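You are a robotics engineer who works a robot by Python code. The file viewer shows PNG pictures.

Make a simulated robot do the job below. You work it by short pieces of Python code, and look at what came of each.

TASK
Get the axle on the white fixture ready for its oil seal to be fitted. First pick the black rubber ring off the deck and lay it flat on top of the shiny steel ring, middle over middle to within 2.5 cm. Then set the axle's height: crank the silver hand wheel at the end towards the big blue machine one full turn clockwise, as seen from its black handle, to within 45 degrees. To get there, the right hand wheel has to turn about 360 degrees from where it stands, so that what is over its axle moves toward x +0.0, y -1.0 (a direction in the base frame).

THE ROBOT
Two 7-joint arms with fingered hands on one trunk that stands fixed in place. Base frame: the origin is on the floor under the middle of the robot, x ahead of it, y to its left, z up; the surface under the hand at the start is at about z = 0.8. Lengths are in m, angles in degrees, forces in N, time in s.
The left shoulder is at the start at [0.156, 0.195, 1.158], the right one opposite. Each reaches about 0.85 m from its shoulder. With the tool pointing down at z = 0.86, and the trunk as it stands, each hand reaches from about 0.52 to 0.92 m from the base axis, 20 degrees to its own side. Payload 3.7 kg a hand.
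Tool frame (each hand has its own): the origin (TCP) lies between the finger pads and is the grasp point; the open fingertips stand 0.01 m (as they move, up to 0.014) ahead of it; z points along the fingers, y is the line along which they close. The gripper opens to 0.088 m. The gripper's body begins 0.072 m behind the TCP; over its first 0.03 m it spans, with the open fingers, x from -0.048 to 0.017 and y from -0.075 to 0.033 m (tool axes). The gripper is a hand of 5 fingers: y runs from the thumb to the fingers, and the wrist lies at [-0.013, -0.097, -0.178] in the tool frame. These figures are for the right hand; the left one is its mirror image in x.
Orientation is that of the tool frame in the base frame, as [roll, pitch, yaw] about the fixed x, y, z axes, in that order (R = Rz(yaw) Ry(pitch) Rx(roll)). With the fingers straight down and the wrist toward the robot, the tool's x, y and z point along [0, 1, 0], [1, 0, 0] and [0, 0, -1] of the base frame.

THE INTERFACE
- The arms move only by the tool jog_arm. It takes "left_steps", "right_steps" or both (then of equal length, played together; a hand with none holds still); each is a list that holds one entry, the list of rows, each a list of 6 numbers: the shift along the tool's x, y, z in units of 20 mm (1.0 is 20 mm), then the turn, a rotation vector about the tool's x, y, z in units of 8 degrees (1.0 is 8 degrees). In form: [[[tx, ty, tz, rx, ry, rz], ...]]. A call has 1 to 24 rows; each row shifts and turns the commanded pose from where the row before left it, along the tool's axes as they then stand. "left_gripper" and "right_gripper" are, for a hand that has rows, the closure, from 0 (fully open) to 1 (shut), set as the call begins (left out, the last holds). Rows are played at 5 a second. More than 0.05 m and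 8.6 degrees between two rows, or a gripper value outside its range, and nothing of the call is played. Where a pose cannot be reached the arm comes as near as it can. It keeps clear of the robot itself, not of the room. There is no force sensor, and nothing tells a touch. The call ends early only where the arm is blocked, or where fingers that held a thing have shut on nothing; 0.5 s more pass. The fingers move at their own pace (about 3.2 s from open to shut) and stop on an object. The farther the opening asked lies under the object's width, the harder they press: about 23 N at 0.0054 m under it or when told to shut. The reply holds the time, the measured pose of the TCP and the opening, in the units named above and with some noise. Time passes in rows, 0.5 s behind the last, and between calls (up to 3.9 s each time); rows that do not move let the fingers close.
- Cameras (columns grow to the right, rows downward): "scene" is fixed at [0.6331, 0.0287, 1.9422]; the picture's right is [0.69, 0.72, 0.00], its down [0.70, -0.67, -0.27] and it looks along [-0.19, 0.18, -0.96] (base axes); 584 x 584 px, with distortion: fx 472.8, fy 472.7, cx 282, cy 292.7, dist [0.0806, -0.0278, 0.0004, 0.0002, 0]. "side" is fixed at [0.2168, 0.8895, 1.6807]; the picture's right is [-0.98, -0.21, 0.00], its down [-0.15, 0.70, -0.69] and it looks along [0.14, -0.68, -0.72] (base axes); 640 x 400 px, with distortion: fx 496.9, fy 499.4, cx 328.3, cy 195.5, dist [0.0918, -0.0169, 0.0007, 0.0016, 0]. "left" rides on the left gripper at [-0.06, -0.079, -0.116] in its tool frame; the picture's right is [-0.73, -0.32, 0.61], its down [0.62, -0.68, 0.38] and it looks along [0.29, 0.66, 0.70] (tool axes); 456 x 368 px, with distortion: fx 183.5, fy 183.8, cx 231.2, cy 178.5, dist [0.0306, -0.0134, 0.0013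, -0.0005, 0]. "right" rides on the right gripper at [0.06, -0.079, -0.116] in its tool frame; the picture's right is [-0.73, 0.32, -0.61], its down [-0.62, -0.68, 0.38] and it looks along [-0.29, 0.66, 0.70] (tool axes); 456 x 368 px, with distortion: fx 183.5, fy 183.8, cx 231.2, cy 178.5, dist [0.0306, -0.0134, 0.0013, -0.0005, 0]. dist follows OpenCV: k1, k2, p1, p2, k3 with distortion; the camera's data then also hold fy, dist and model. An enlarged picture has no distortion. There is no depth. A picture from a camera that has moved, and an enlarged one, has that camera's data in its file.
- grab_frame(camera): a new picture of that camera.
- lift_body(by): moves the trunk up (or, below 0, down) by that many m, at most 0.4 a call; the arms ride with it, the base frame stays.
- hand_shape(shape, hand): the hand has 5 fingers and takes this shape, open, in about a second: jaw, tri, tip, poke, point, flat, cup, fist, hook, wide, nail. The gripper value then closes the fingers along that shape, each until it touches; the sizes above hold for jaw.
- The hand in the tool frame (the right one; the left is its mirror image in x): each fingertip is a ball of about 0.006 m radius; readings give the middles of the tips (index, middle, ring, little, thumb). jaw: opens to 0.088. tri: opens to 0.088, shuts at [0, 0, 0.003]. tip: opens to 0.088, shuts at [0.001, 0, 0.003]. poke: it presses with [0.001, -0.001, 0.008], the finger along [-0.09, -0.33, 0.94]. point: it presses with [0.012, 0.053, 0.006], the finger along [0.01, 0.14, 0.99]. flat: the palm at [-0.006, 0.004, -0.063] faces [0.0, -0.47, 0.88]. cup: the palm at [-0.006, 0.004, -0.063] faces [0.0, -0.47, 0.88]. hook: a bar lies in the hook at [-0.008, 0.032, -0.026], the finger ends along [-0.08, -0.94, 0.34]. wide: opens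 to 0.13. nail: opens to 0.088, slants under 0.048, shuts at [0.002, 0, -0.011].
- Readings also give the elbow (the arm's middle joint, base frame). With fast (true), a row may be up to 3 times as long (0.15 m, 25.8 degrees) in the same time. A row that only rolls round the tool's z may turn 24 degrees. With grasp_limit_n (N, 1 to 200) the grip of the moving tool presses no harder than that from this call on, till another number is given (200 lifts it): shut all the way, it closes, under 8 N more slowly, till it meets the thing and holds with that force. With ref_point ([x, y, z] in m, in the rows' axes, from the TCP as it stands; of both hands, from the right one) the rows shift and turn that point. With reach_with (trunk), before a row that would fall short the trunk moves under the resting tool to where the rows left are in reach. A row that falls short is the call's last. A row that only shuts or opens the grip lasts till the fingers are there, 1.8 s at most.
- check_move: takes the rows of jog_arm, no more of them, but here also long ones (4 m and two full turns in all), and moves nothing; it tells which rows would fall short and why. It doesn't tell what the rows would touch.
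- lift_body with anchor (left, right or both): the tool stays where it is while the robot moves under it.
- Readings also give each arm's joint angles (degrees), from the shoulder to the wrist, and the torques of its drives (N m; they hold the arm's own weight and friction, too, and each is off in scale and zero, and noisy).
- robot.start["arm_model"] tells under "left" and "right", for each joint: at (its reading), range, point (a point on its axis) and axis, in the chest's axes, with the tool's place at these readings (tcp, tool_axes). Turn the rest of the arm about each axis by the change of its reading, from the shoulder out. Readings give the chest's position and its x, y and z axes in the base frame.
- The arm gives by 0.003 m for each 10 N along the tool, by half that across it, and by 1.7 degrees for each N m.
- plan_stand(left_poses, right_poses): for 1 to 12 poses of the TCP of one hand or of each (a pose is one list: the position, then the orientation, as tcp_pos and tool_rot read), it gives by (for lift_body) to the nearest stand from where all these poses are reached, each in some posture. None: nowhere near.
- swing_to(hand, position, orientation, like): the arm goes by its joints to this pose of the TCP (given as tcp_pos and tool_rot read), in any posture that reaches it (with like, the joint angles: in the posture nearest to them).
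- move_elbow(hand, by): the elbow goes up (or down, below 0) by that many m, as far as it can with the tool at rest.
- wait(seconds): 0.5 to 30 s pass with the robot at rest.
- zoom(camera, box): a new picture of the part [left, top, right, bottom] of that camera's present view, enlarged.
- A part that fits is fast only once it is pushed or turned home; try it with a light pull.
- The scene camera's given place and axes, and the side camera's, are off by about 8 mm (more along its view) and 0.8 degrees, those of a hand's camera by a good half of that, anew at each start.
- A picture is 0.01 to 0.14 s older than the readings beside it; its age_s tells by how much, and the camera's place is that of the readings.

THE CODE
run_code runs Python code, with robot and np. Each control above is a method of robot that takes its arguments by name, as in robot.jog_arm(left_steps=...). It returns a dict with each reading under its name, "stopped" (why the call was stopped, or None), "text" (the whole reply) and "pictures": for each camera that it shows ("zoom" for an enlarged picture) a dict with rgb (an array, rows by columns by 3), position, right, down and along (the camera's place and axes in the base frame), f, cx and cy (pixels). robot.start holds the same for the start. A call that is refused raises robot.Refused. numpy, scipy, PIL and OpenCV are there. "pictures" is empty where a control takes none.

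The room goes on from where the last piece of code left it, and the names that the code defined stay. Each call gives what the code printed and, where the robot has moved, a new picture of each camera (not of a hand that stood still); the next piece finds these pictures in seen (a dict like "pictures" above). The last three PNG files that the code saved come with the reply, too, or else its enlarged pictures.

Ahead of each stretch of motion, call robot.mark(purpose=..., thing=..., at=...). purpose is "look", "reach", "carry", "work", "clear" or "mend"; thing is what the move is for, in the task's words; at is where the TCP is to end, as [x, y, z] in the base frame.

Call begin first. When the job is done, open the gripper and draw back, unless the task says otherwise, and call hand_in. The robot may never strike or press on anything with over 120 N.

Request:
begin()

```text
The code runs in /workdir/runs/start0.
time_s: 0.0
left_tcp_pos: [0.3775, 0.4551, 1.1241]
left_tool_rot: [180.0, 0.0, 90.0]
left_grip_width: 0.0876
left_shape: jaw
left_fingertips: [[-0.0051, 0.0495, 0.0018], [0.0092, 0.0501, 0.0019], [0.0234, 0.0502, 0.0007], [0.0367, 0.0479, -0.0156], [-0.0003, -0.0493, 0.0009]]
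left_joint angles: [8.2, 62.5, 71.9, 128.6, 87.4, -115.2, 13.4]
left_joint torques: [2.89, 14.22, 4.33, 0.1, -0.07, 0.56, -0.18]
left_elbow: [0.1346, 0.5027, 1.0319]
right_tcp_pos: [0.5384, 0.0451, 1.1809]
right_tool_rot: [180.0, 0.0, 89.9]
right_grip_width: 0.0879
right_shape: jaw
right_fingertips: [[0.0044, 0.0495, 0.002], [-0.009, 0.0501, 0.0022], [-0.0235, 0.0508, -0.0002], [-0.0368, 0.0484, -0.0159], [-0.0003, -0.0509, 0.0007]]
right_joint angles: [121.9, 13.7, -64.2, 110.1, 70.6, -115.2, 86.2]
right_joint torques: [16.75, 1.69, 6.14, -1.63, -0.63, 0.13, -0.02]
right_elbow: [0.4792, -0.2475, 1.2332]
trunk travel left (down, up): [-0.18, 0.236]
chest position: [0.1379, 0.0001, 1.1654]
chest axes: [[0.9333, -0.0002, -0.3591], [0.0002, 1.0, 0.0], [0.3591, -0.0001, 0.9333]]
at 0 s; pictures: scene, right, left, side
```

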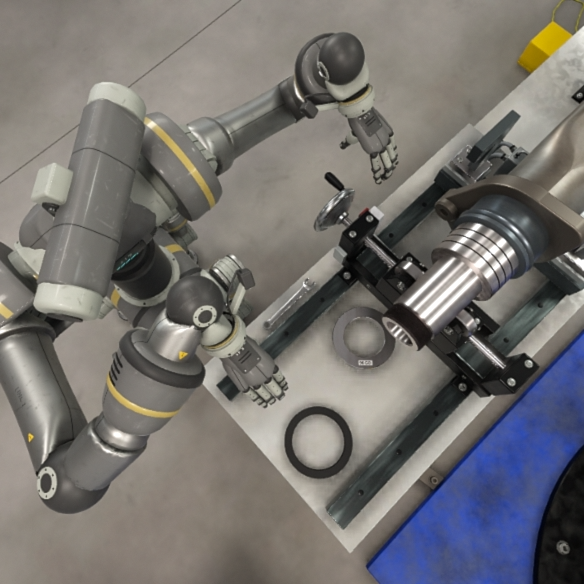

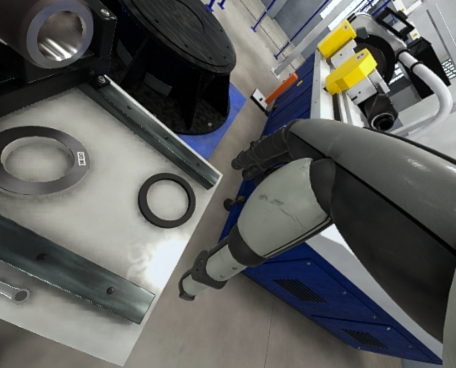

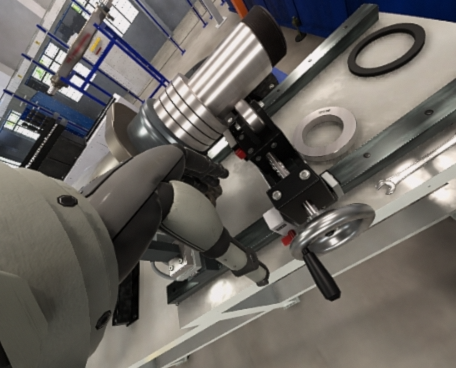

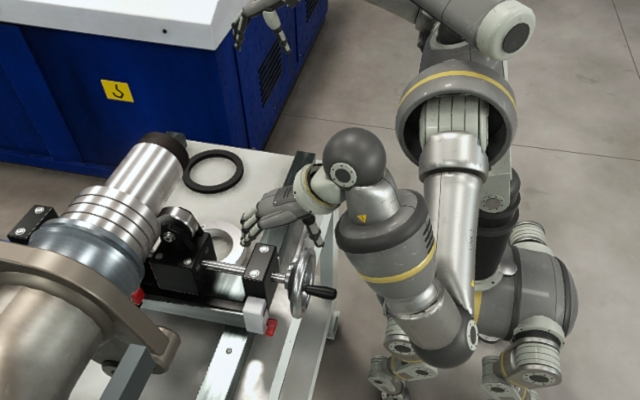

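```python
import json
print(robot.start.keys())
print(json.dumps(robot.start['arm_model'],default=str))
for k,p in robot.start['pictures'].items():
    print(k,{a:(b if a!='rgb' else b.shape) for a,b in p.items()})
z1=robot.zoom(camera='scene',box=[260,280,460,500])
z2=robot.zoom(camera='scene',box=[290,150,410,270])
z3=robot.zoom(camera='side',box=[230,210,370,350])
print(z1['text'])
```

```text
dict_keys(['stopped', 'text', 'time_s', 'left_tcp_pos', 'left_tool_rot', 'left_grip_width', 'left_shape', 'left_fingertips', 'left_joint angles', 'left_joint torques', 'left_elbow', 'right_tcp_pos', 'right_tool_rot', 'right_grip_width', 'right_shape', 'right_fingertips', 'right_joint angles', 'right_joint torques', 'right_elbow', 'trunk travel left (down, up)', 'chest position', 'chest axes', 'pictures', 'arm_model'])
{"left": {"at": [8.23, 62.54, 71.88, 128.56, 87.41, -115.17, 13.45], "range": [[-66.0, 170.0], [-23.0, 147.0], [-147.0, 147.0], [2.0, 144.0], [-164.0, 164.0], [-115.0, 115.0], [-172.0, 172.0]], "point": [[0.02, 0.125, 0.0], [0.02, 0.195, 0.0], [0.0266, 0.2836, -0.0456], [0.0476, 0.5034, -0.1255], [0.063, 0.5118, -0.0243], [0.0849, 0.4678, 0.1788], [0.1316, 0.4678, 0.1497]], "axis": [[0.0, -1.0, 0.0], [0.9897, 0.0, 0.1432], [-0.066, -0.8873, 0.4564], [0.9801, -0.1434, -0.137], [-0.105, 0.2103, -0.972], [-0.1236, -0.9726, -0.1971], [-0.8484, 0.0006, 0.5293]], "slides": [false, false, false, false, false, false, false], "tcp": [0.2392, 0.4551, 0.0476], "tool_axes": [[0.0006, 1.0, -0.0002], [0.9333, -0.0004, 0.359], [0.359, -0.0004, -0.9333]]}, "right": {"at": [121.89, 13.73, -64.23, 110.08, 70.62, -115.17, 86.17], "range": [[-66.0, 170.0], [-23.0, 147.0], [-147.0, 147.0], [2.0, 144.0], [-164.0, 164.0], [-115.0, 115.0], [-172.0, 172.0]], "point": [[0.02, -0.125, 0.0],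 [0.02, -0.195, 0.0], [0.1024, -0.2187, 0.0512], [0.2931, -0.2477, 0.1852], [0.2835, -0.1566, 0.2318], [0.2149, 0.032, 0.2896], [0.2615, 0.032, 0.2605]], "axis": [[0.0, -1.0, 0.0], [0.5283, 0.0, -0.8491], [0.8248, -0.2373, 0.5132], [-0.5633, -0.4223, 0.7102], [-0.3285, 0.9031, 0.2765], [0.5282, -0.067, 0.8465], [0.8484, -0.0002, -0.5294]], "slides": [false, false, false, false, false, false, false], "tcp": [0.3691, 0.0446, 0.1584], "tool_axes": [[0.0002, 1.0, 0.0], [0.9334, -0.0002, 0.359], [0.359, 0.0, -0.9334]]}}
scene {'position': array([0.6331, 0.0287, 1.9422]), 'right': array([0.6923, 0.7216, 0.    ]), 'down': array([ 0.6956, -0.6673, -0.2663]), 'along': array([-0.1922,  0.1844, -0.9639]), 'f': 472.8, 'cx': 282.0, 'cy': 292.7, 'fy': 472.7, 'dist': array([ 0.0806, -0.0278,  0.0004,  0.0002,  0.    ]), 'model': 'radial', 'age_s': 0.079, 'rgb': (584, 584, 3)}
right {'position': array([0.4588, 0.1033, 1.2979]), 'right': array([ 0.3213, -0.7263,  0.6077]), 'down': array([-0.6824, -0.6224, -0.3832]), 'along': array([ 0.6565, -0.2915, -0.6956]), 'f': 183.5, 'cx': 231.2, 'cy': 178.5, 'fy': 183.8, 'dist': array([ 0.0306, -0.0134,  0.0013, -0.0005,  0.    ]), 'model': 'radial', 'age_s': 0.022, 'rgb': (368, 456, 3)}
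left {'position': array([0.3001, 0.3951, 1.24  ]), 'right': array([-0.3233, -0.7263, -0.6066]), 'down': array([-0.6811,  0.6236, -0.3837]), 'along': array([ 0.657 ,  0.2891, -0.6964]), 'f': 183.5, 'cx': 231.2, 'cy': 178.5, 'fy': 183.8, 'dist': array([ 0.0306, -0.0134,  0.0013, -0.0005,  0.    ]), 'model': 'radial', 'age_s': 0.024, 'rgb': (368, 456, 3)}
side {'position': array([0.2168, 0.8895, 1.6807]), 'right': array([-0.9783, -0.2072,  0.    ]), 'down': array([-0.1491,  0.7039, -0.6945]), 'along': array([ 0.1439, -0.6794, -0.7195]), 'f': 496.9, 'cx': 328.3, 'cy': 195.5, 'fy': 499.4, 'dist': array([ 0.0918, -0.0169,  0.0007,  0.0016,  0.    ]), 'model': 'radial', 'age_s': 0.063, 'rgb': (400, 640, 3)}
2.69 times; it has an f, cx and cy of its own
at 0 s; pictures: 002_zoom.png, 003_zoom.png, 004_zoom.png
```

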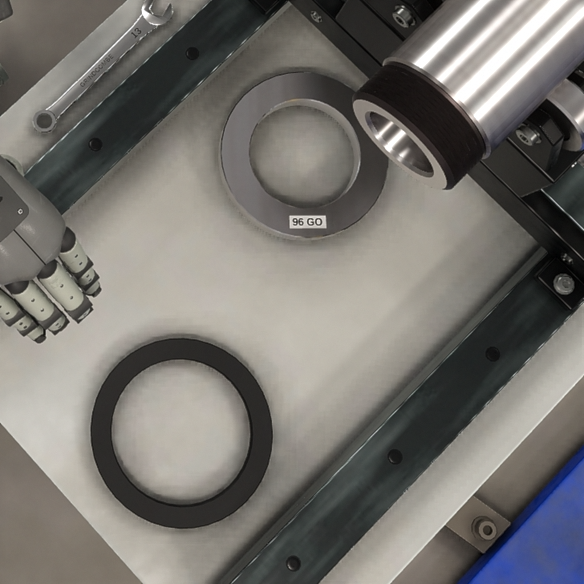

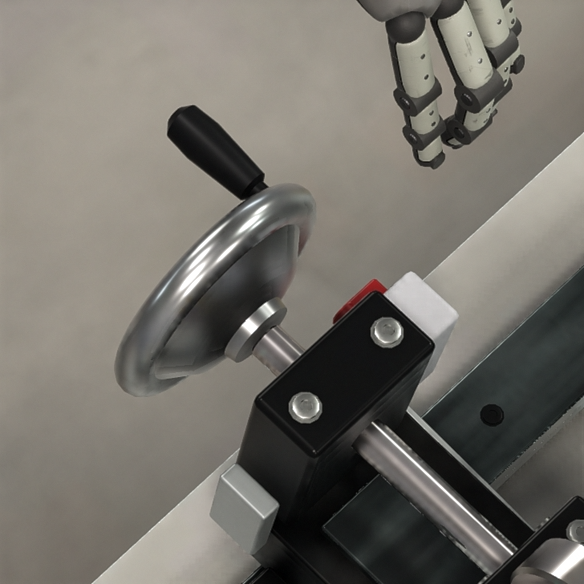

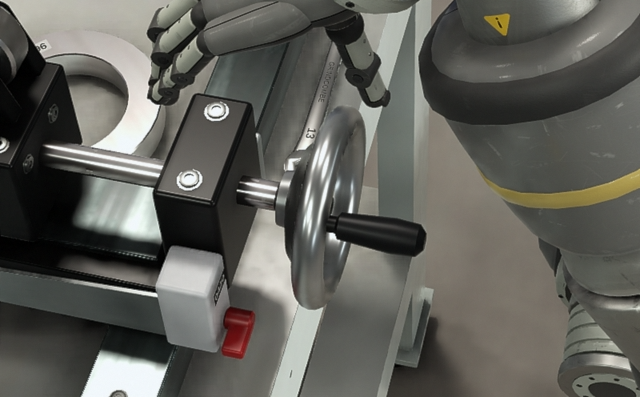

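```python
z4=robot.zoom(camera='left',box=[250,175,390,315])
z5=robot.zoom(camera='side',box=[235,285,295,345])
z6=robot.zoom(camera='left',box=[280,10,440,170])
```

```text
at 0 s; pictures: 005_zoom.png, 006_zoom.png, 007_zoom.png
```

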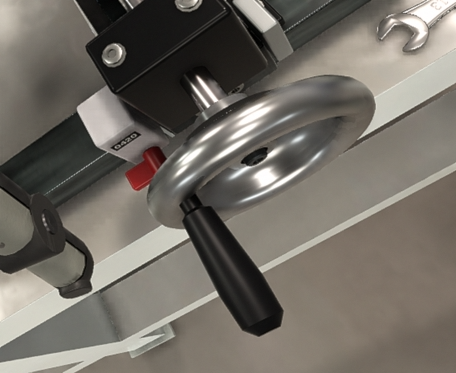

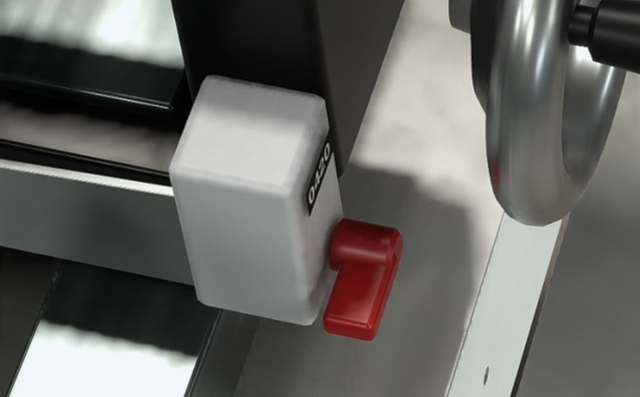

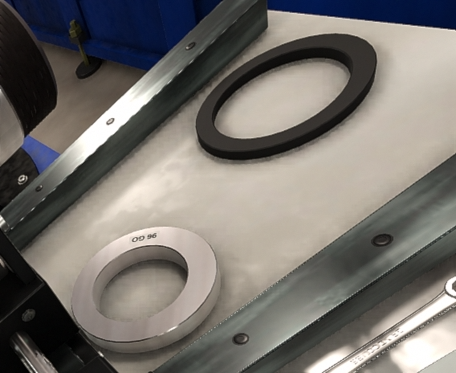

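```python
z7=robot.zoom(camera='right',box=[120,155,215,245])
z8=robot.zoom(camera='right',box=[0,110,110,210])
z9=robot.zoom(camera='side',box=[170,135,270,205])
```

```text
at 0 s; pictures: 008_zoom.png, 009_zoom.png, 010_zoom.png
```

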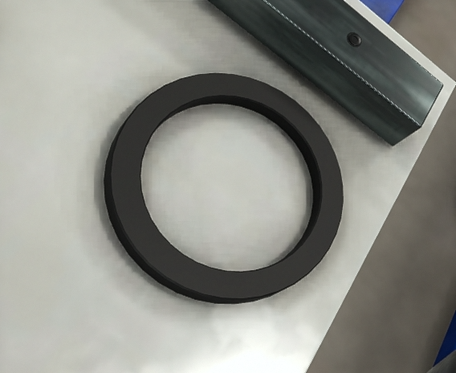

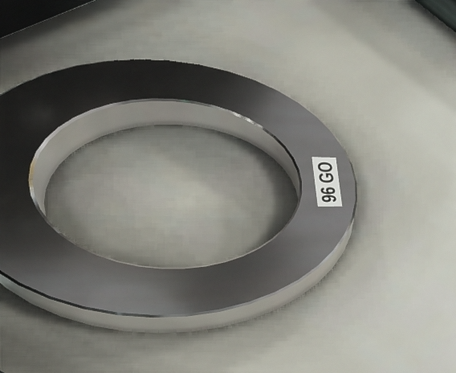

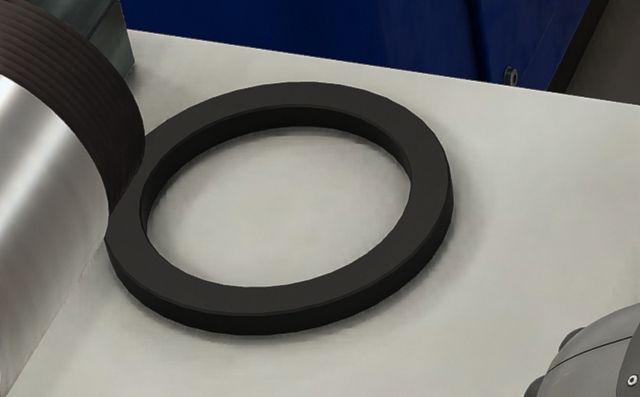

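```python
import cv2
from scipy.spatial.transform import Rotation as Rot
from scipy.optimize import least_squares
from PIL import Image, ImageDraw
def ray(p,uv):
    f=p['f'];fy=p.get('fy',f)
    K=np.array([[f,0,p['cx']],[0,fy,p['cy']],[0,0,1]])
    d=p.get('dist',None)
    if d is None: d=np.zeros(5)
    x,y=cv2.undistortPoints(np.array([[uv]],float),K,np.array(d,float))[0,0]
    v=np.array(p['along'])+x*np.array(p['right'])+y*np.array(p['down'])
    return np.array(p['position']),v/np.linalg.norm(v)
def proj(p,X):
    X=np.atleast_2d(X)-np.array(p['position'])
    c=np.stack([X@np.array(p['right']),X@np.array(p['down']),X@np.array(p['along'])],1)
    f=p['f'];fy=p.get('fy',f)
    K=np.array([[f,0,p['cx']],[0,fy,p['cy']],[0,0,1]])
    d=p.get('dist',None)
    if d is None: d=np.zeros(5)
    return cv2.projectPoints(c,np.zeros(3),np.zeros(3),K,np.array(d,float))[0][:,0]
def onz(p,uv,z):
    o,v=ray(p,uv);return o+v*(z-o[2])/v[2]
def tri(*obs):
    A=np.zeros((3,3));b=np.zeros(3)
    rs=[ray(p,uv) for p,uv in obs]
    for o,v in rs:
        M=np.eye(3)-np.outer(v,v);A+=M;b+=M@o
    X=np.linalg.solve(A,b)
    return X.round(4),[round(float(np.linalg.norm(np.cross(X-o,v))),4) for o,v in rs]
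Z={i:globals()['z%d'%i]['pictures']['zoom'] for i in range(1,10)}
print({a:(b if a!='rgb' else b.shape) for a,b in Z[1].items()})
print('black ring centre',tri((Z[1],(181,433)),(Z[7],(227,185)),(Z[9],(277,197)),(Z[6],(286,93))))
print('label',tri((Z[1],(307.5,222)),(Z[8],(326.5,181.5)),(Z[6],(144.5,238))))
print('handle tip',tri((Z[2],(180,118)),(Z[3],(422,240)),(Z[4],(265,326))))
print('handle base',tri((Z[2],(258,188)),(Z[3],(332,223)),(Z[4],(191,205))))
print('bolt A',tri((Z[2],(386,331)),(Z[3],(189,179)),(Z[4],(114,54))))
print('bolt B',tri((Z[2],(305,406)),(Z[3],(216,110)),(Z[4],(187,0))))
print('rail bolt',tri((Z[1],(95,144)),(Z[6],(382,240))), tri((Z[1],(192,53)),(Z[6],(241,339))))
```

```text
{'position': array([0.6331, 0.0287, 1.9422]), 'right': array([0.6923, 0.7216, 0.    ]), 'down': array([ 0.6956, -0.6673, -0.2663]), 'along': array([-0.1922,  0.1844, -0.9639]), 'f': 1272.0, 'cx': 84.6, 'cy': 34.2, 'age_s': 0.079, 'rgb': (584, 584, 3)}
black ring centre (array([0.7029, 0.0491, 0.8115]), [0.0189, 0.0053, 0.0091, 0.0056])
label (array([0.6611, 0.256 , 0.8212]), [0.0123, 0.0058, 0.008])
handle tip (array([0.3078, 0.4581, 0.9973]), [0.0149, 0.0113, 0.0085])
handle base (array([0.3579, 0.4576, 0.9983]), [0.0146, 0.0097, 0.0087])
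bolt A (array([0.4448, 0.4477, 0.9992]), [0.0154, 0.0094, 0.0078])
bolt B (array([0.4439, 0.3979, 1.0006]), [0.0149, 0.0095, 0.0063])
rail bolt (array([0.487 , 0.1709, 0.8485]), [0.0076, 0.0076]) (array([0.4875, 0.2875, 0.8494]), [0.0094, 0.0094])
at 0 s; pictures: none, as the robot has not moved
```

```python
def zm(i,cam,box):
    Z[i]=robot.zoom(camera=cam,box=box)['pictures']['zoom'];Z[i]['cam']=cam;return Z[i]
for i,c in zip(range(1,10),['scene','scene','side','left','side','left','right','right','side']): Z[i]['cam']=c
S=robot.start
def pose(r,h):
    return np.array(r[h+'_tcp_pos']),Rot.from_euler('xyz',r[h+'_tool_rot'],degrees=True).as_matrix()
def tips(r,h):
    p,R=pose(r,h);return p+np.array(r[h+'_fingertips'])@R.T
def show(p,pts,name,col=(255,0,0),lines=None,scale=1):
    im=Image.fromarray(p['rgb']).convert('RGB')
    if scale!=1: im=im.resize((int(im.width*scale),int(im.height*scale)),Image.LANCZOS)
    d=ImageDraw.Draw(im)
    if pts is not None and len(pts):
        for i,(u,v) in enumerate((proj(p,pts)+.5)*scale-.5):
            d.ellipse([u-2,v-2,u+2,v+2],outline=col);d.text((u+4,v-4),str(i),fill=col)
    for L in (lines or []):
        d.line([tuple(q) for q in (proj(p,L)+.5)*scale-.5],fill=(0,255,0))
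    im.save(name)
zm(10,'scene',[320,105,418,203]);show(Z[10],tips(S,'left'),'a.png')
zm(11,'side',[228,195,335,262]);show(Z[11],tips(S,'left'),'b.png')
zm(12,'side',[210,0,317,67]);show(Z[12],tips(S,'right'),'c.png')
```

```text
at 0 s; pictures: a.png, b.png, c.png
```

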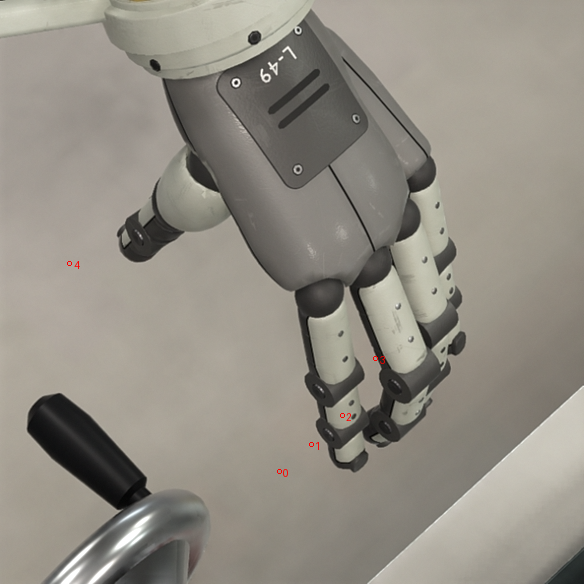

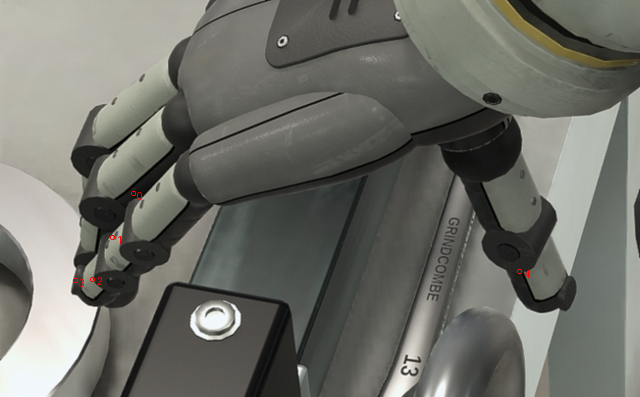

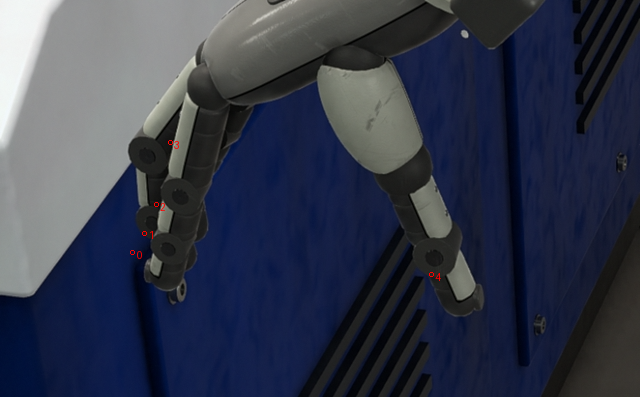

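```python
zm(13,'scene',[205,325,303,423]);show(Z[13],tips(S,'right'),'a.png')
zm(14,'right',[150,130,330,310]);show(Z[14],tips(S,'right'),'b.png',scale=1.5)
zm(15,'left',[160,150,310,300]);show(Z[15],tips(S,'left'),'c.png',scale=1.5)
```

```text
at 0 s; pictures: a.png, b.png, c.png
```

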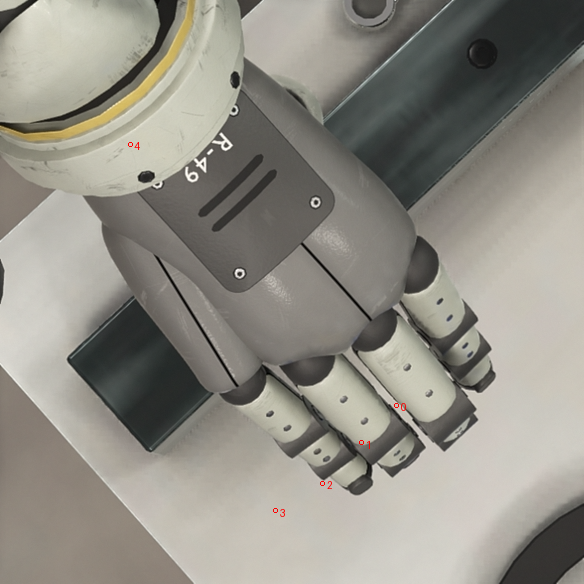

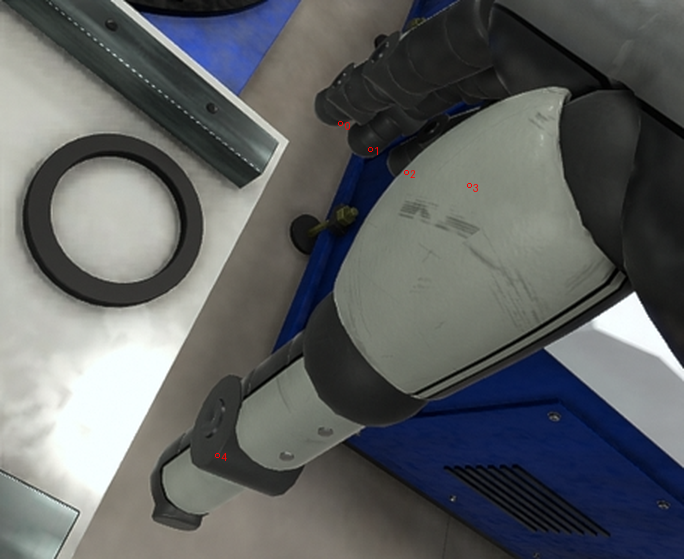

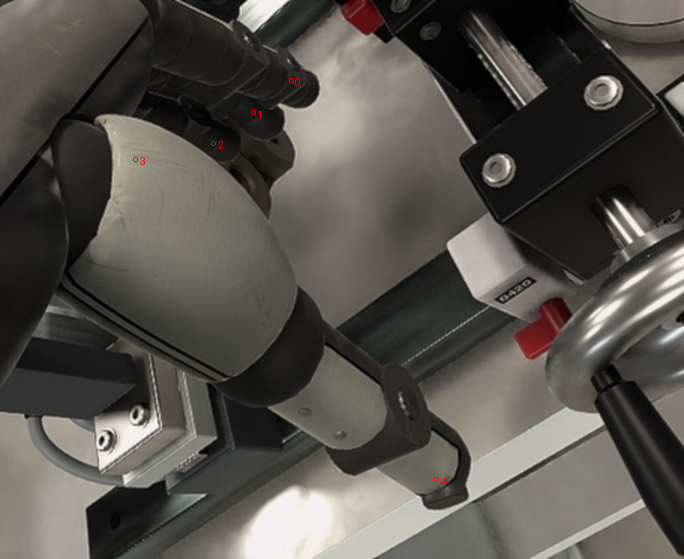

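```python
zm(16,'scene',[315,420,465,570]);zm(17,'right',[0,225,175,368]);zm(18,'right',[80,60,240,200])
```

```text
at 0 s; pictures: 017_zoom.png, 018_zoom.png, 019_zoom.png
```

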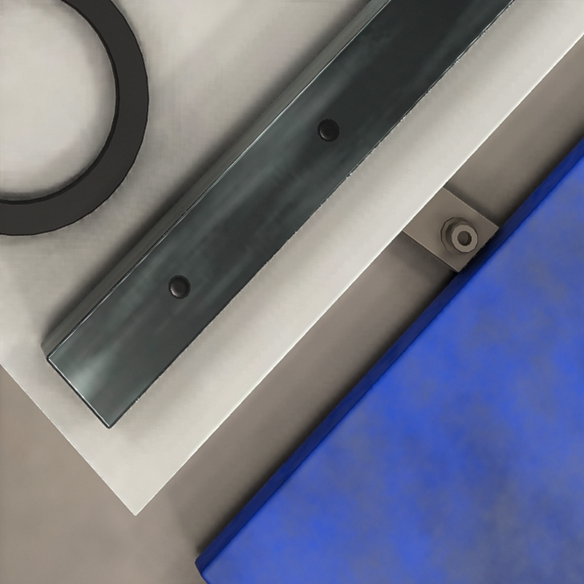

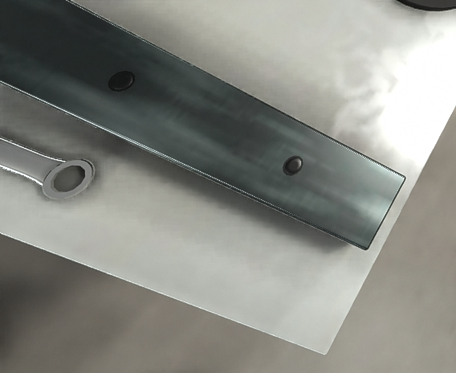

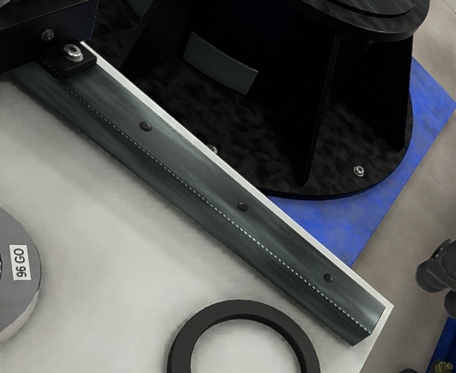

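```python
zm(19,'side',[170,130,370,255]);zm(20,'side',[0,180,200,305]);zm(21,'left',[340,100,456,210])
```

```text
at 0 s; pictures: 020_zoom.png, 021_zoom.png, 022_zoom.png
```

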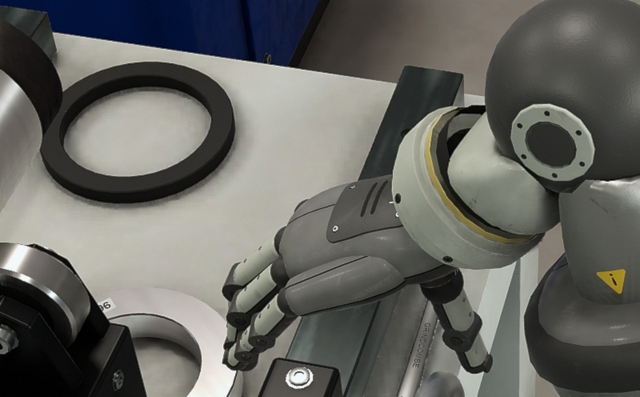

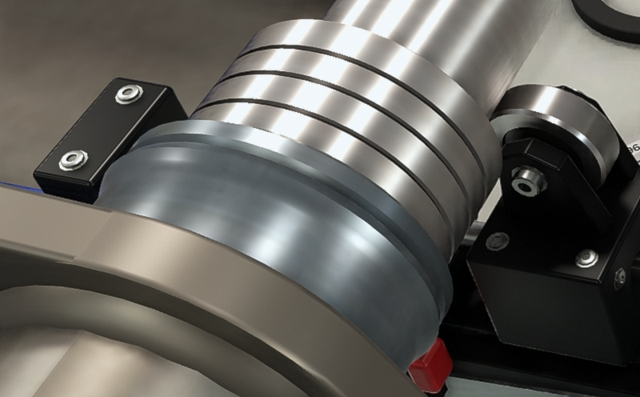

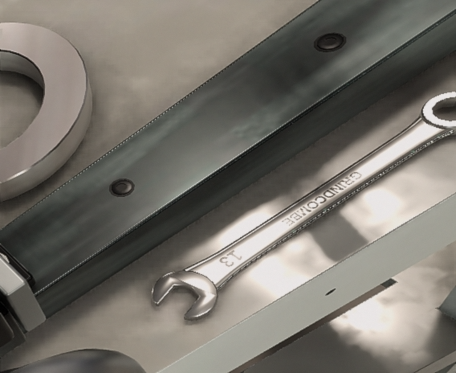

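```python
zm(22,'scene',[420,285,550,415]);zm(23,'scene',[325,195,445,315]);zm(24,'left',[215,85,345,215])
```

```text
at 0 s; pictures: 023_zoom.png, 024_zoom.png, 025_zoom.png
```

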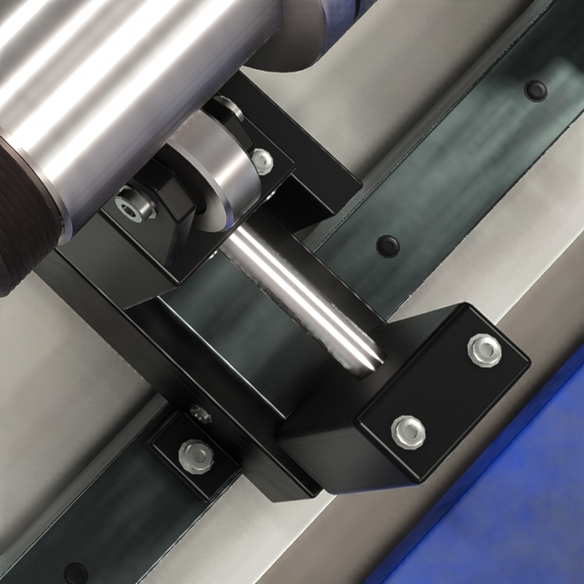

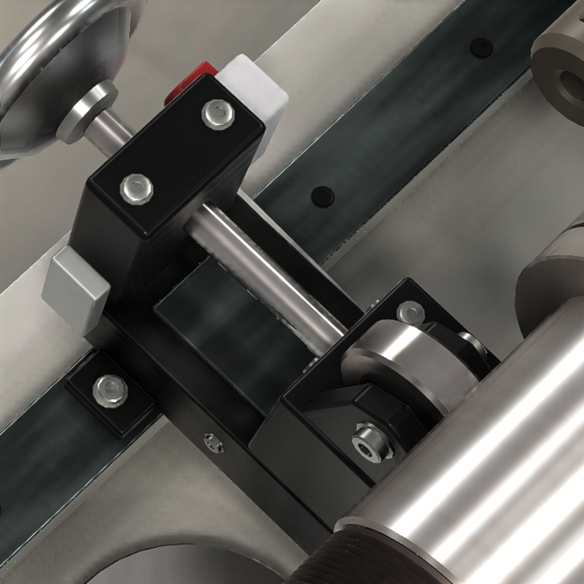

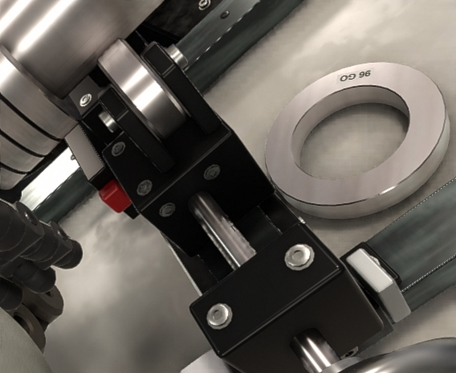

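```python
LM={
'label':[(1,307.5,222),(8,326.5,181.5),(6,144.5,238)],
'boltA':[(2,386,331),(3,189,178),(24,219,316)],
'boltB':[(2,305,406),(11,214,316),(24,299,257)],
'boltC':[(22,485,350),(20,73,158)],
'boltD':[(22,408,432),(20,128,92)],
'n1':[(13,482,53),(21,330,42),(17,121,80)],
'n2':[(1,192,53),(21,121,187)],
'f0':[(16,179,287),(7,354,39),(6,191,46)],
'f1':[(16,328,130),(18,242,206),(6,110,121)],
'f2':[(1,493,354),(18,146,126),(6,38,189)],
'clamp':[(22,196,457),(18,73,51)],
'deckc':[(16,136,515),(18,393,306)],
'nr1':[(17,405,176),(13,150,451),(19,404,66)],
'nr0':[(17,368,249),(13,68,357),(19,463,74)],
'fr0':[(16,48,358),(7,420,126)],
'fr1':[(16,110,428),(7,443,85)],
'wr':[(1,44,121),(17,68,178)],
'rb':[(23,410,313),(20,587,257),(24,119,149)],
'ps1':[(10,356,118),(11,282,41)],
'ps2':[(10,297,169),(19,352,186)],
}
tl=tips(S,'left');tr=tips(S,'right')
KN=[(10,346,453,tl[0]),(10,136,245,tl[4]),(10,381,429,tl[1]),(13,474,374,tr[0]),(13,352,477,tr[3]),
    (11,541,288,tl[4]),(11,92,288,tl[3]),(12,461,300,tr[4]),(12,166,274,tr[0]),
    (14,333/1.5,107/1.5,tr[0]),(14,366/1.5,139/1.5,tr[1]),(14,404/1.5,161/1.5,tr[2]),(14,178/1.5,492/1.5,tr[4]),
    (15,301/1.5,90/1.5,tl[0]),(15,266/1.5,121/1.5,tl[1]),(15,222/1.5,146/1.5,tl[2]),(15,443/1.5,472/1.5,tl[4])]
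cams=['scene','side','left','right']
def corr(p,c6):
    q=dict(p);B=np.stack([p['right'],p['down'],p['along']],1)
    B2=B@Rot.from_rotvec(c6[:3]).as_matrix()
    q['right'],q['down'],q['along']=B2.T
    q['position']=np.array(p['position'])+B@c6[3:]
    return q
names=list(LM)
X0=np.array([tri(*[(Z[i],(u,v)) for i,u,v in LM[n]])[0] for n in names])
def res(x,verbose=False):
    C={c:x[6*k:6*k+6] for k,c in enumerate(cams)};X=x[24:].reshape(-1,3);r=[]
    for n,P in zip(names,X):
        for i,u,v in LM[n]:
            e=(proj(corr(Z[i],C[Z[i]['cam']]),P)[0]-[u,v]);r+=list(e/1.2)
            if verbose and np.abs(e).max()>2: print(n,i,e.round(1))
    for i,u,v,P in KN:
        q=corr(Z[i],C[Z[i]['cam']]);d=np.linalg.norm(P-q['position'])
        e=(proj(q,P)[0]-[u,v]);r+=list(e/(0.0015*q['f']/d))
        if verbose: print('tip',i,(e*d/q['f']*1000).round(1))
    for c in cams:
        s=1 if c in('scene','side') else .6
        r+=list(C[c][:3]/np.radians(.8*s))+list(C[c][3:]/(np.array([.008,.008,.014])*s))
    return np.array(r)
sol=least_squares(res,np.r_[np.zeros(24),X0.ravel()],x_scale=0.01,loss='soft_l1')
res(sol.x,True)
CC={c:sol.x[6*k:6*k+6] for k,c in enumerate(cams)}
for c in cams: print(c,np.degrees(CC[c][:3]).round(2),(CC[c][3:]*1000).round(1))
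cov=np.linalg.inv(sol.jac.T@sol.jac);sd=np.sqrt(np.diag(cov))[24:].reshape(-1,3)
for n,P,s in zip(names,sol.x[24:].reshape(-1,3),sd): print(n,P.round(4),(s*1000).round(1))
```

```text
rb 24 [22.2 34.9]
tip 10 [0.1 0.3]
tip 10 [0.8 0.6]
tip 10 [-1.  -0.5]
tip 13 [-0.6 -0.1]
tip 13 [ 0.5 -0.1]
tip 11 [-0.5 -0.6]
tip 11 [1.6 0.7]
tip 12 [-0.4 -0.5]
tip 12 [-0.6  0.4]
tip 14 [-0.   0.5]
tip 14 [ 0.  -0.5]
tip 14 [0.7 0.7]
tip 14 [0.4 0.2]
tip 15 [-0.4 -0. ]
tip 15 [-1.1 -0.1]
tip 15 [0.5 1. ]
tip 15 [-0.2 -0.2]
scene [-0.64 -0.71 -0.15] [-10.9  -2.8 -11.2]
side [ 0.44 -0.36 -0.4 ] [-0.6  1.5 -5.4]
left [-0.1   0.77 -0.46] [-4.5 -2.7 -7.2]
right [ 0.15 -0.28  0.13] [ 3.8  3.7 18.8]
label [0.66   0.241  0.8238] [2.3 1.6 3.9]
boltA [0.4439 0.4391 0.9958] [1.  0.9 1.6]
boltB [0.4441 0.3874 0.9964] [1.  0.8 1.4]
boltC [0.8737 0.4385 0.9965] [2.1 1.4 3. ]
boltD [0.8735 0.3865 0.9965] [2.1 1.3 2.9]
n1 [0.4837 0.1512 0.8447] [1.8 1.6 3.4]
n2 [0.4838 0.2709 0.8452] [1.8 1.5 3.5]
f0 [0.8446 0.0302 0.8391] [3.4 2.2 4.4]
f1 [0.8446 0.1508 0.8397] [3.3 1.8 4.4]
f2 [0.8457 0.2716 0.8384] [3.3 1.8 4.5]
clamp [0.8447 0.3535 0.8574] [3.1 1.9 5. ]
deckc [ 0.9208 -0.073   0.7904] [4.4 3.  6. ]
nr1 [ 0.5077 -0.0477  0.8446] [1.9 2.4 3.9]
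nr0 [ 0.4594 -0.0473  0.8459] [1.9 2.3 3.9]
fr0 [ 0.8207 -0.0484  0.8379] [3.3 2.5 4.4]
fr1 [ 0.8692 -0.049   0.8366] [3.7 2.6 4.6]
wr [0.4299 0.1368 0.8005] [ 2.6  2.3 16.5]
rb [0.5669 0.4349 0.9895] [1.2 1.1 2.2]
ps1 [0.378  0.479  1.2223] [0.9 0.9 1.4]
ps2 [0.3779 0.4544 1.2224] [0.9 0.9 1.4]
at 0 s; pictures: none, as the robot has not moved
```

```python
LM['rb'][2]=(24,86,99)
_res=res
def res2(x):
    X=dict(zip(names,x[24:].reshape(-1,3)))
    ex=[]
    for g in (['n1','n2','f0','f1','f2'],['boltA','boltB','boltC','boltD'],['nr0','nr1','fr0','fr1']):
        z=np.array([X[n][2] for n in g]);ex+=list((z-z.mean())/0.0004)
    return np.r_[_res(x),ex]
sol=least_squares(res2,sol.x,x_scale=0.01,loss='soft_l1')
res(sol.x,True)
CC={c:sol.x[6*k:6*k+6] for k,c in enumerate(cams)}
for c in cams: print(c,np.degrees(CC[c][:3]).round(2),(CC[c][3:]*1000).round(1))
cov=np.linalg.inv(sol.jac.T@sol.jac);sd=np.sqrt(np.diag(cov))[24:].reshape(-1,3)
for n,P,s in zip(names,sol.x[24:].reshape(-1,3),sd): print(n,P.round(4),(s*1000).round(1))
def ZC(i): return corr(Z[i],CC[Z[i]['cam']])
print('black ring centre',tri((ZC(1),(181,433)),(ZC(7),(227,185)),(ZC(9),(277,197)),(ZC(6),(286,93))))
print('handle tip',tri((ZC(2),(180,118)),(ZC(3),(422,240)),(ZC(4),(265,326))))
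print('handle base',tri((ZC(2),(258,188)),(ZC(3),(332,223)),(ZC(4),(191,205))))
```

```text
nr0 17 [-2.3 -0.1]
rb 24 [56.  86.8]
tip 10 [0. 0.]
tip 10 [0.7 0.2]
tip 10 [-1.  -0.8]
tip 13 [-0.7 -0.2]
tip 13 [ 0.4 -0.2]
tip 11 [-0.2 -0.2]
tip 11 [1.7 1.2]
tip 12 [ 0.  -0.9]
tip 12 [-0.3 -0. ]
tip 14 [-0.2  1.2]
tip 14 [-0.3  0. ]
tip 14 [0.2 1. ]
tip 14 [ 1.5 -1.2]
tip 15 [-0.3 -0.2]
tip 15 [-1.  -0.2]
tip 15 [0.7 0.9]
tip 15 [-0.6 -1. ]
scene [-0.57 -0.57 -0.19] [-12.8  -1.3  -9.9]
side [ 0.34 -0.42 -0.39] [-0.1  0.  -4.5]
left [ 0.41  0.44 -0.46] [-3.4 -0.9 -7.9]
right [0.41 0.02 0.26] [ 3.   4.1 16.2]
label [0.6604 0.2411 0.8283] [1.8 1.4 3.6]
boltA [0.4443 0.439  0.9967] [0.8 0.8 1.4]
boltB [0.4445 0.3875 0.9967] [0.7 0.8 1.4]
boltC [0.8737 0.4387 0.9968] [2.  1.4 1.4]
boltD [0.8736 0.3867 0.9968] [2.  1.3 1.4]
n1 [0.4845 0.1518 0.8462] [1.1 1.3 3.2]
n2 [0.485  0.2711 0.8463] [1.3 1.2 3.3]
f0 [0.8431 0.0311 0.8461] [2.7 1.9 3.3]
f1 [0.8434 0.1509 0.8462] [2.6 1.5 3.3]
f2 [0.8441 0.2708 0.8461] [2.6 1.6 3.3]
clamp [0.8436 0.3523 0.8638] [2.6 1.7 4.4]
deckc [ 0.9186 -0.0711  0.7989] [3.6 2.7 5.3]
nr1 [ 0.5084 -0.0467  0.845 ] [1.2 2.1 3.2]
nr0 [ 0.46   -0.0464  0.8451] [1.2 2.1 3.2]
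fr0 [ 0.8194 -0.0469  0.845 ] [2.6 2.3 3.2]
fr1 [ 0.8672 -0.0474  0.8449] [2.9 2.3 3.2]
wr [0.4316 0.1371 0.8073] [ 1.9  2.  14.9]
rb [0.5671 0.435  0.9899] [1.  1.1 2. ]
ps1 [0.3782 0.4784 1.2224] [0.8 0.9 1.3]
ps2 [0.3782 0.4538 1.2224] [0.8 0.9 1.3]
black ring centre (array([0.7084, 0.0364, 0.8124]), [0.0032, 0.0047, 0.003, 0.0057])
handle tip (array([0.3048, 0.4486, 0.9922]), [0.0005, 0.0017, 0.0014])
handle base (array([0.3561, 0.4485, 0.9938]), [0.001, 0.001, 0.0017])
at 0 s; pictures: none, as the robot has not moved
```

```python
LM['rb'][2]=(24,144,186)
sol=least_squares(res2,sol.x,x_scale=0.01,loss='soft_l1')
CC={c:sol.x[6*k:6*k+6] for k,c in enumerate(cams)}
for c in cams: print(c,np.degrees(CC[c][:3]).round(2),(CC[c][3:]*1000).round(1))
LX=dict(zip(names,sol.x[24:].reshape(-1,3)))
print({k:LX[k].round(4) for k in ['label','deckc','boltA','boltB','boltC','boltD']})
# black ring top-face edges (read by eye)
bo=[(1,91,430),(1,272,432),(1,182,529),(7,216,73),(7,343,200),(7,112,180),(7,237,298),(9,300,82),(9,448,185),(9,260,315),(9,107,232),(6,332,33),(6,376,58),(6,196,128)]
bi=[(1,112,432),(1,180,359),(7,141,178),(7,235,271),(7,322,192),(7,218,95),(9,265,287),(9,411,185),(9,295,105),(9,140,205),(6,245,139),(6,351,70)]
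so=[(1,305,71),(1,221,155),(1,305,238),(8,140,60),(8,356,195),(8,150,317),(24,380,62),(24,266,160),(24,445,110),(24,330,206),(6,72,305),(6,165,227)]
si=[(1,249,152),(1,303,208),(1,304,99),(1,360,155),(8,160,99),(8,301,190),(8,170,268),(8,29,190),(24,370,85),(24,335,181),(24,410,117),(24,292,148)]
def fitring(o,i,x0):
    def r(x):
        out=[]
        for L,rad in((o,x[3]),(i,x[4])):
            for k,u,v in L:
                P=onz(ZC(k),(u,v),x[2]);out.append(np.linalg.norm(P[:2]-x[:2])-rad)
        return np.array(out)*1000
    s=least_squares(r,x0,loss='soft_l1');print(s.x.round(4),s.fun.round(1));return s.x
BR=fitring(bo,bi,[.708,.036,.812,.08,.06]);SR=fitring(so,si,[.62,.28,.825,.075,.048])
def circ(c,r,ax='z',n=60):
    t=np.linspace(0,2*np.pi,n)
    if ax=='z': return np.array(c)+r*np.c_[np.cos(t),np.sin(t),0*t]
    if ax=='x': return np.array(c)+r*np.c_[0*t,np.cos(t),np.sin(t)]
    if ax=='y': return np.array(c)+r*np.c_[np.cos(t),0*t,np.sin(t)]
L=[circ(BR[:3],BR[3]),circ(BR[:3],BR[4]),circ([*BR[:2],.8],BR[3]),circ(SR[:3],SR[3]),circ(SR[:3],SR[4]),circ([*SR[:2],.8],SR[3])]
show(ZC(1),None,'a.png',lines=L);show(ZC(19),None,'b.png',lines=L,scale=1.5);show(ZC(6),None,'c.png',lines=L,scale=2)
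```

```text
scene [-0.6  -0.62 -0.19] [-12.1  -1.7  -9.7]
side [ 0.39 -0.4  -0.41] [-0.2  0.8 -4.3]
left [ 0.38  0.33 -0.4 ] [-3.2 -1.2 -9.5]
right [0.4  0.04 0.23] [ 3.   4.1 16.1]
{'label': array([0.6603, 0.2408, 0.8282]), 'deckc': array([ 0.9186, -0.0714,  0.7989]), 'boltA': array([0.4443, 0.4389, 0.9963]), 'boltB': array([0.4444, 0.3873, 0.9964]), 'boltC': array([0.8736, 0.4386, 0.9964]), 'boltD': array([0.8734, 0.3866, 0.9964])}
[0.7111 0.0369 0.8157 0.0771 0.0604] [ 0.1  0.   0.2 -0.1 -0.  -0.6  0.1  0.1  0.2  0.6 -1.9  0.4 -0.1  0.
 -1.2  0.2 -0.2  0.1  0.2  0.3  0.   0.2  0.4 -0.3  0.8 -1.1]
[0.6158 0.2826 0.828  0.0741 0.0493] [ 1.  -0.4  1.  -0.1  0.2  0.6  0.5 -1.  -0.5  0.2 -0.7 -0.5 -0.6 -0.3
 -0.1  0.6  0.5  0.1 -0.5  0.5  0.6  0.4 -0.1 -1.4]
at 0 s; pictures: a.png, b.png, c.png
```

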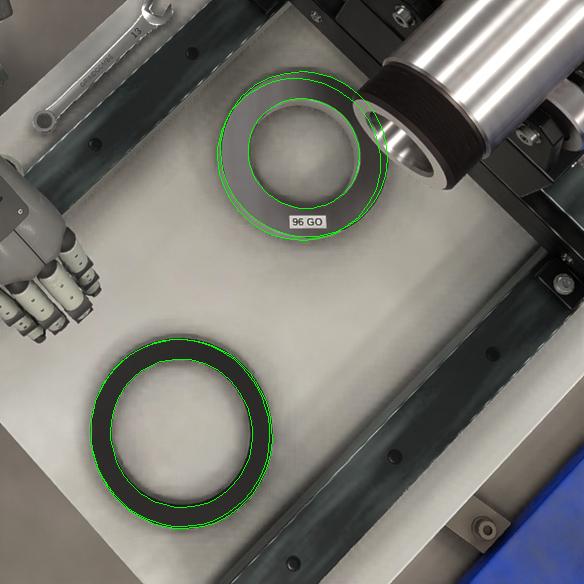

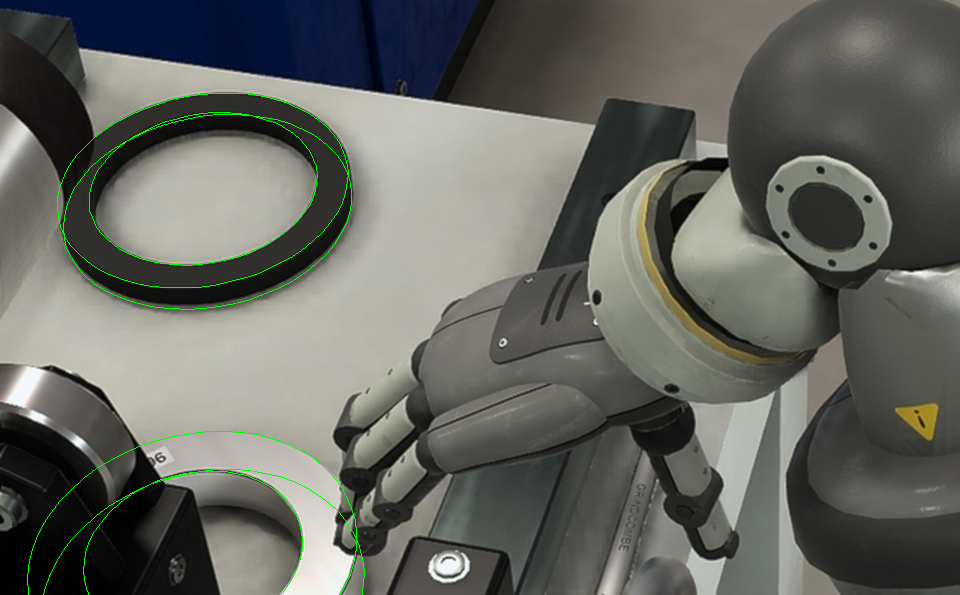

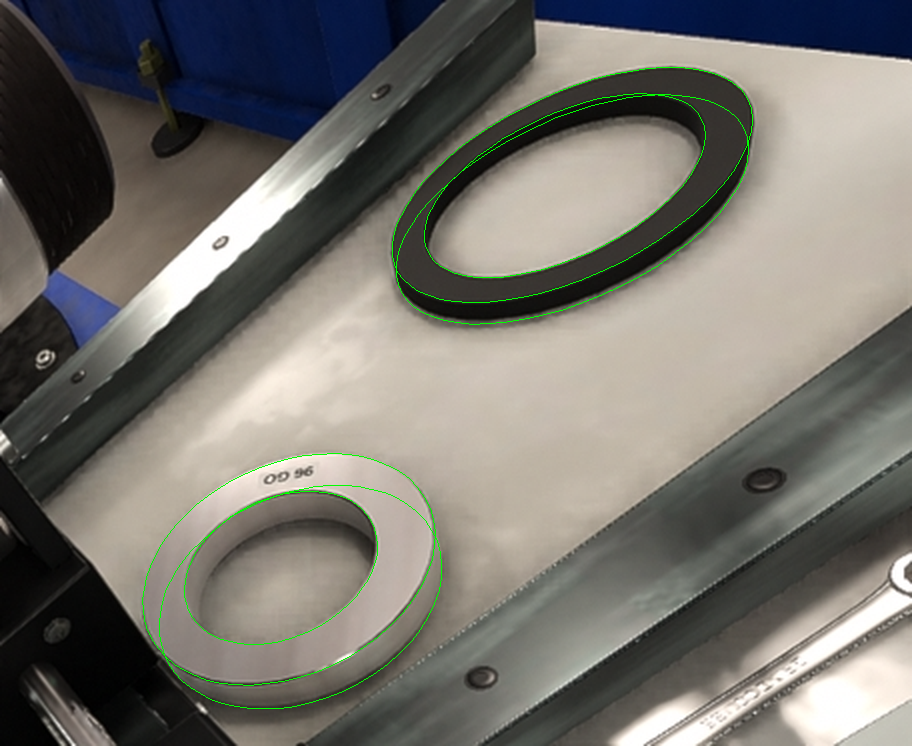

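```python
zm(25,'right',[0,0,130,105]);zm(26,'side',[60,110,220,250]);zm(27,'scene',[370,270,470,370])
```

```text
at 0 s; pictures: 026_zoom.png, 027_zoom.png, 028_zoom.png
```

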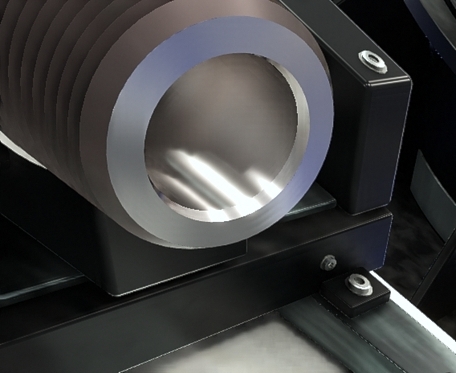

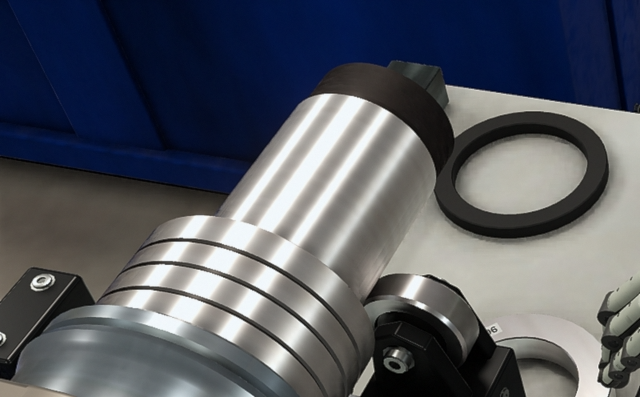

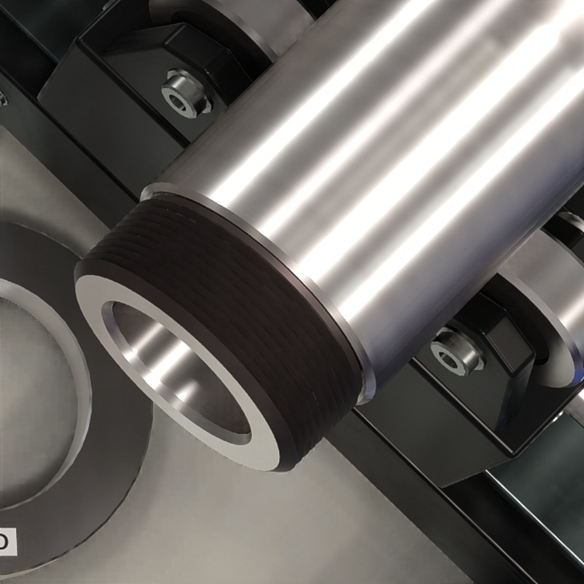

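```python
AX,e=tri((ZC(25),(226,138)),(ZC(27),(177,373)));print(AX,e)
show(ZC(27),[AX],'a.png',lines=[circ(AX,.04,'y'),circ(AX+[0,.035,0],.048,'y')])
# wheel: shaft axis
print('hub nut',ray(ZC(4),(255,158)))
def onx(p,uv,x):
    o,v=ray(p,uv);return o+v*(x-o[0])/v[0]
def ony(p,uv,y):
    o,v=ray(p,uv);return o+v*(y-o[1])/v[1]
yc=(LX['boltA'][1]+LX['boltB'][1])/2;print(yc)
for k,uv in [(4,(255,158)),(4,(203,88)),(3,(258,192)),(3,(100,165)),(2,(278,350)),(2,(440,497)),(24,(223,232))]:
    print(k,ony(ZC(k),uv,yc).round(4))
# rim silhouette points: ray tangent to torus
rim=[(2,285,183),(2,316,215),(2,115,365),(2,137,396),(2,190,248),(3,345,106),(3,312,309),(3,365,150),(3,291,255),(4,376,105),(4,147,200),(4,320,75),(4,172,228),(4,300,183)]
def rr(x):
    C=circ(x[:3],x[3],'x',720);out=[]
    for k,u,v in rim:
        o,d=ray(ZC(k),(u,v));out.append(np.linalg.norm(np.cross(C-o,d),axis=1).min()-x[4])
    return np.array(out)*1000
s=least_squares(rr,[.37,.413,.955,.058,.01]);W=s.x;print(W.round(4),s.fun.round(1))
ht=tri((ZC(2),(180,118)),(ZC(3),(422,240)),(ZC(4),(265,326)));hb=tri((ZC(2),(258,188)),(ZC(3),(332,223)),(ZC(4),(191,205)));print(ht,hb)
L=[circ(W[:3],W[3],'x'),np.array([ht[0],hb[0]]),np.array([W[:3],W[:3]+[.2,0,0]])]
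show(ZC(2),None,'b.png',lines=L);show(ZC(4),None,'c.png',lines=L,scale=1.6)
```

```text
[0.6586 0.2752 1.085 ] [0.001, 0.001]
hub nut (array([0.29571149, 0.39392261, 1.24905742]), array([ 0.24347607,  0.06549483, -0.96769304]))
0.4131311400832566
4 [0.3671 0.4131 0.9652]
4 [0.4166 0.4131 0.9532]
3 [0.413  0.4131 0.9558]
3 [0.5162 0.4131 0.953 ]
2 [0.409  0.4131 0.9574]
2 [0.5107 0.4131 0.962 ]
24 [0.5222 0.4131 0.9499]
[0.3682 0.4134 0.9557 0.0524 0.0093] [ 0.2  0.1 -0.  -0.   0.1 -0.5  0.3  0.7 -0.7 -0.   0.1  0.8 -0.6 -0.4]
(array([0.3045, 0.4486, 0.9919]), [0.0006, 0.0015, 0.001]) (array([0.3559, 0.4485, 0.9934]), [0.0009, 0.0008, 0.0014])
at 0 s; pictures: a.png, b.png, c.png
```

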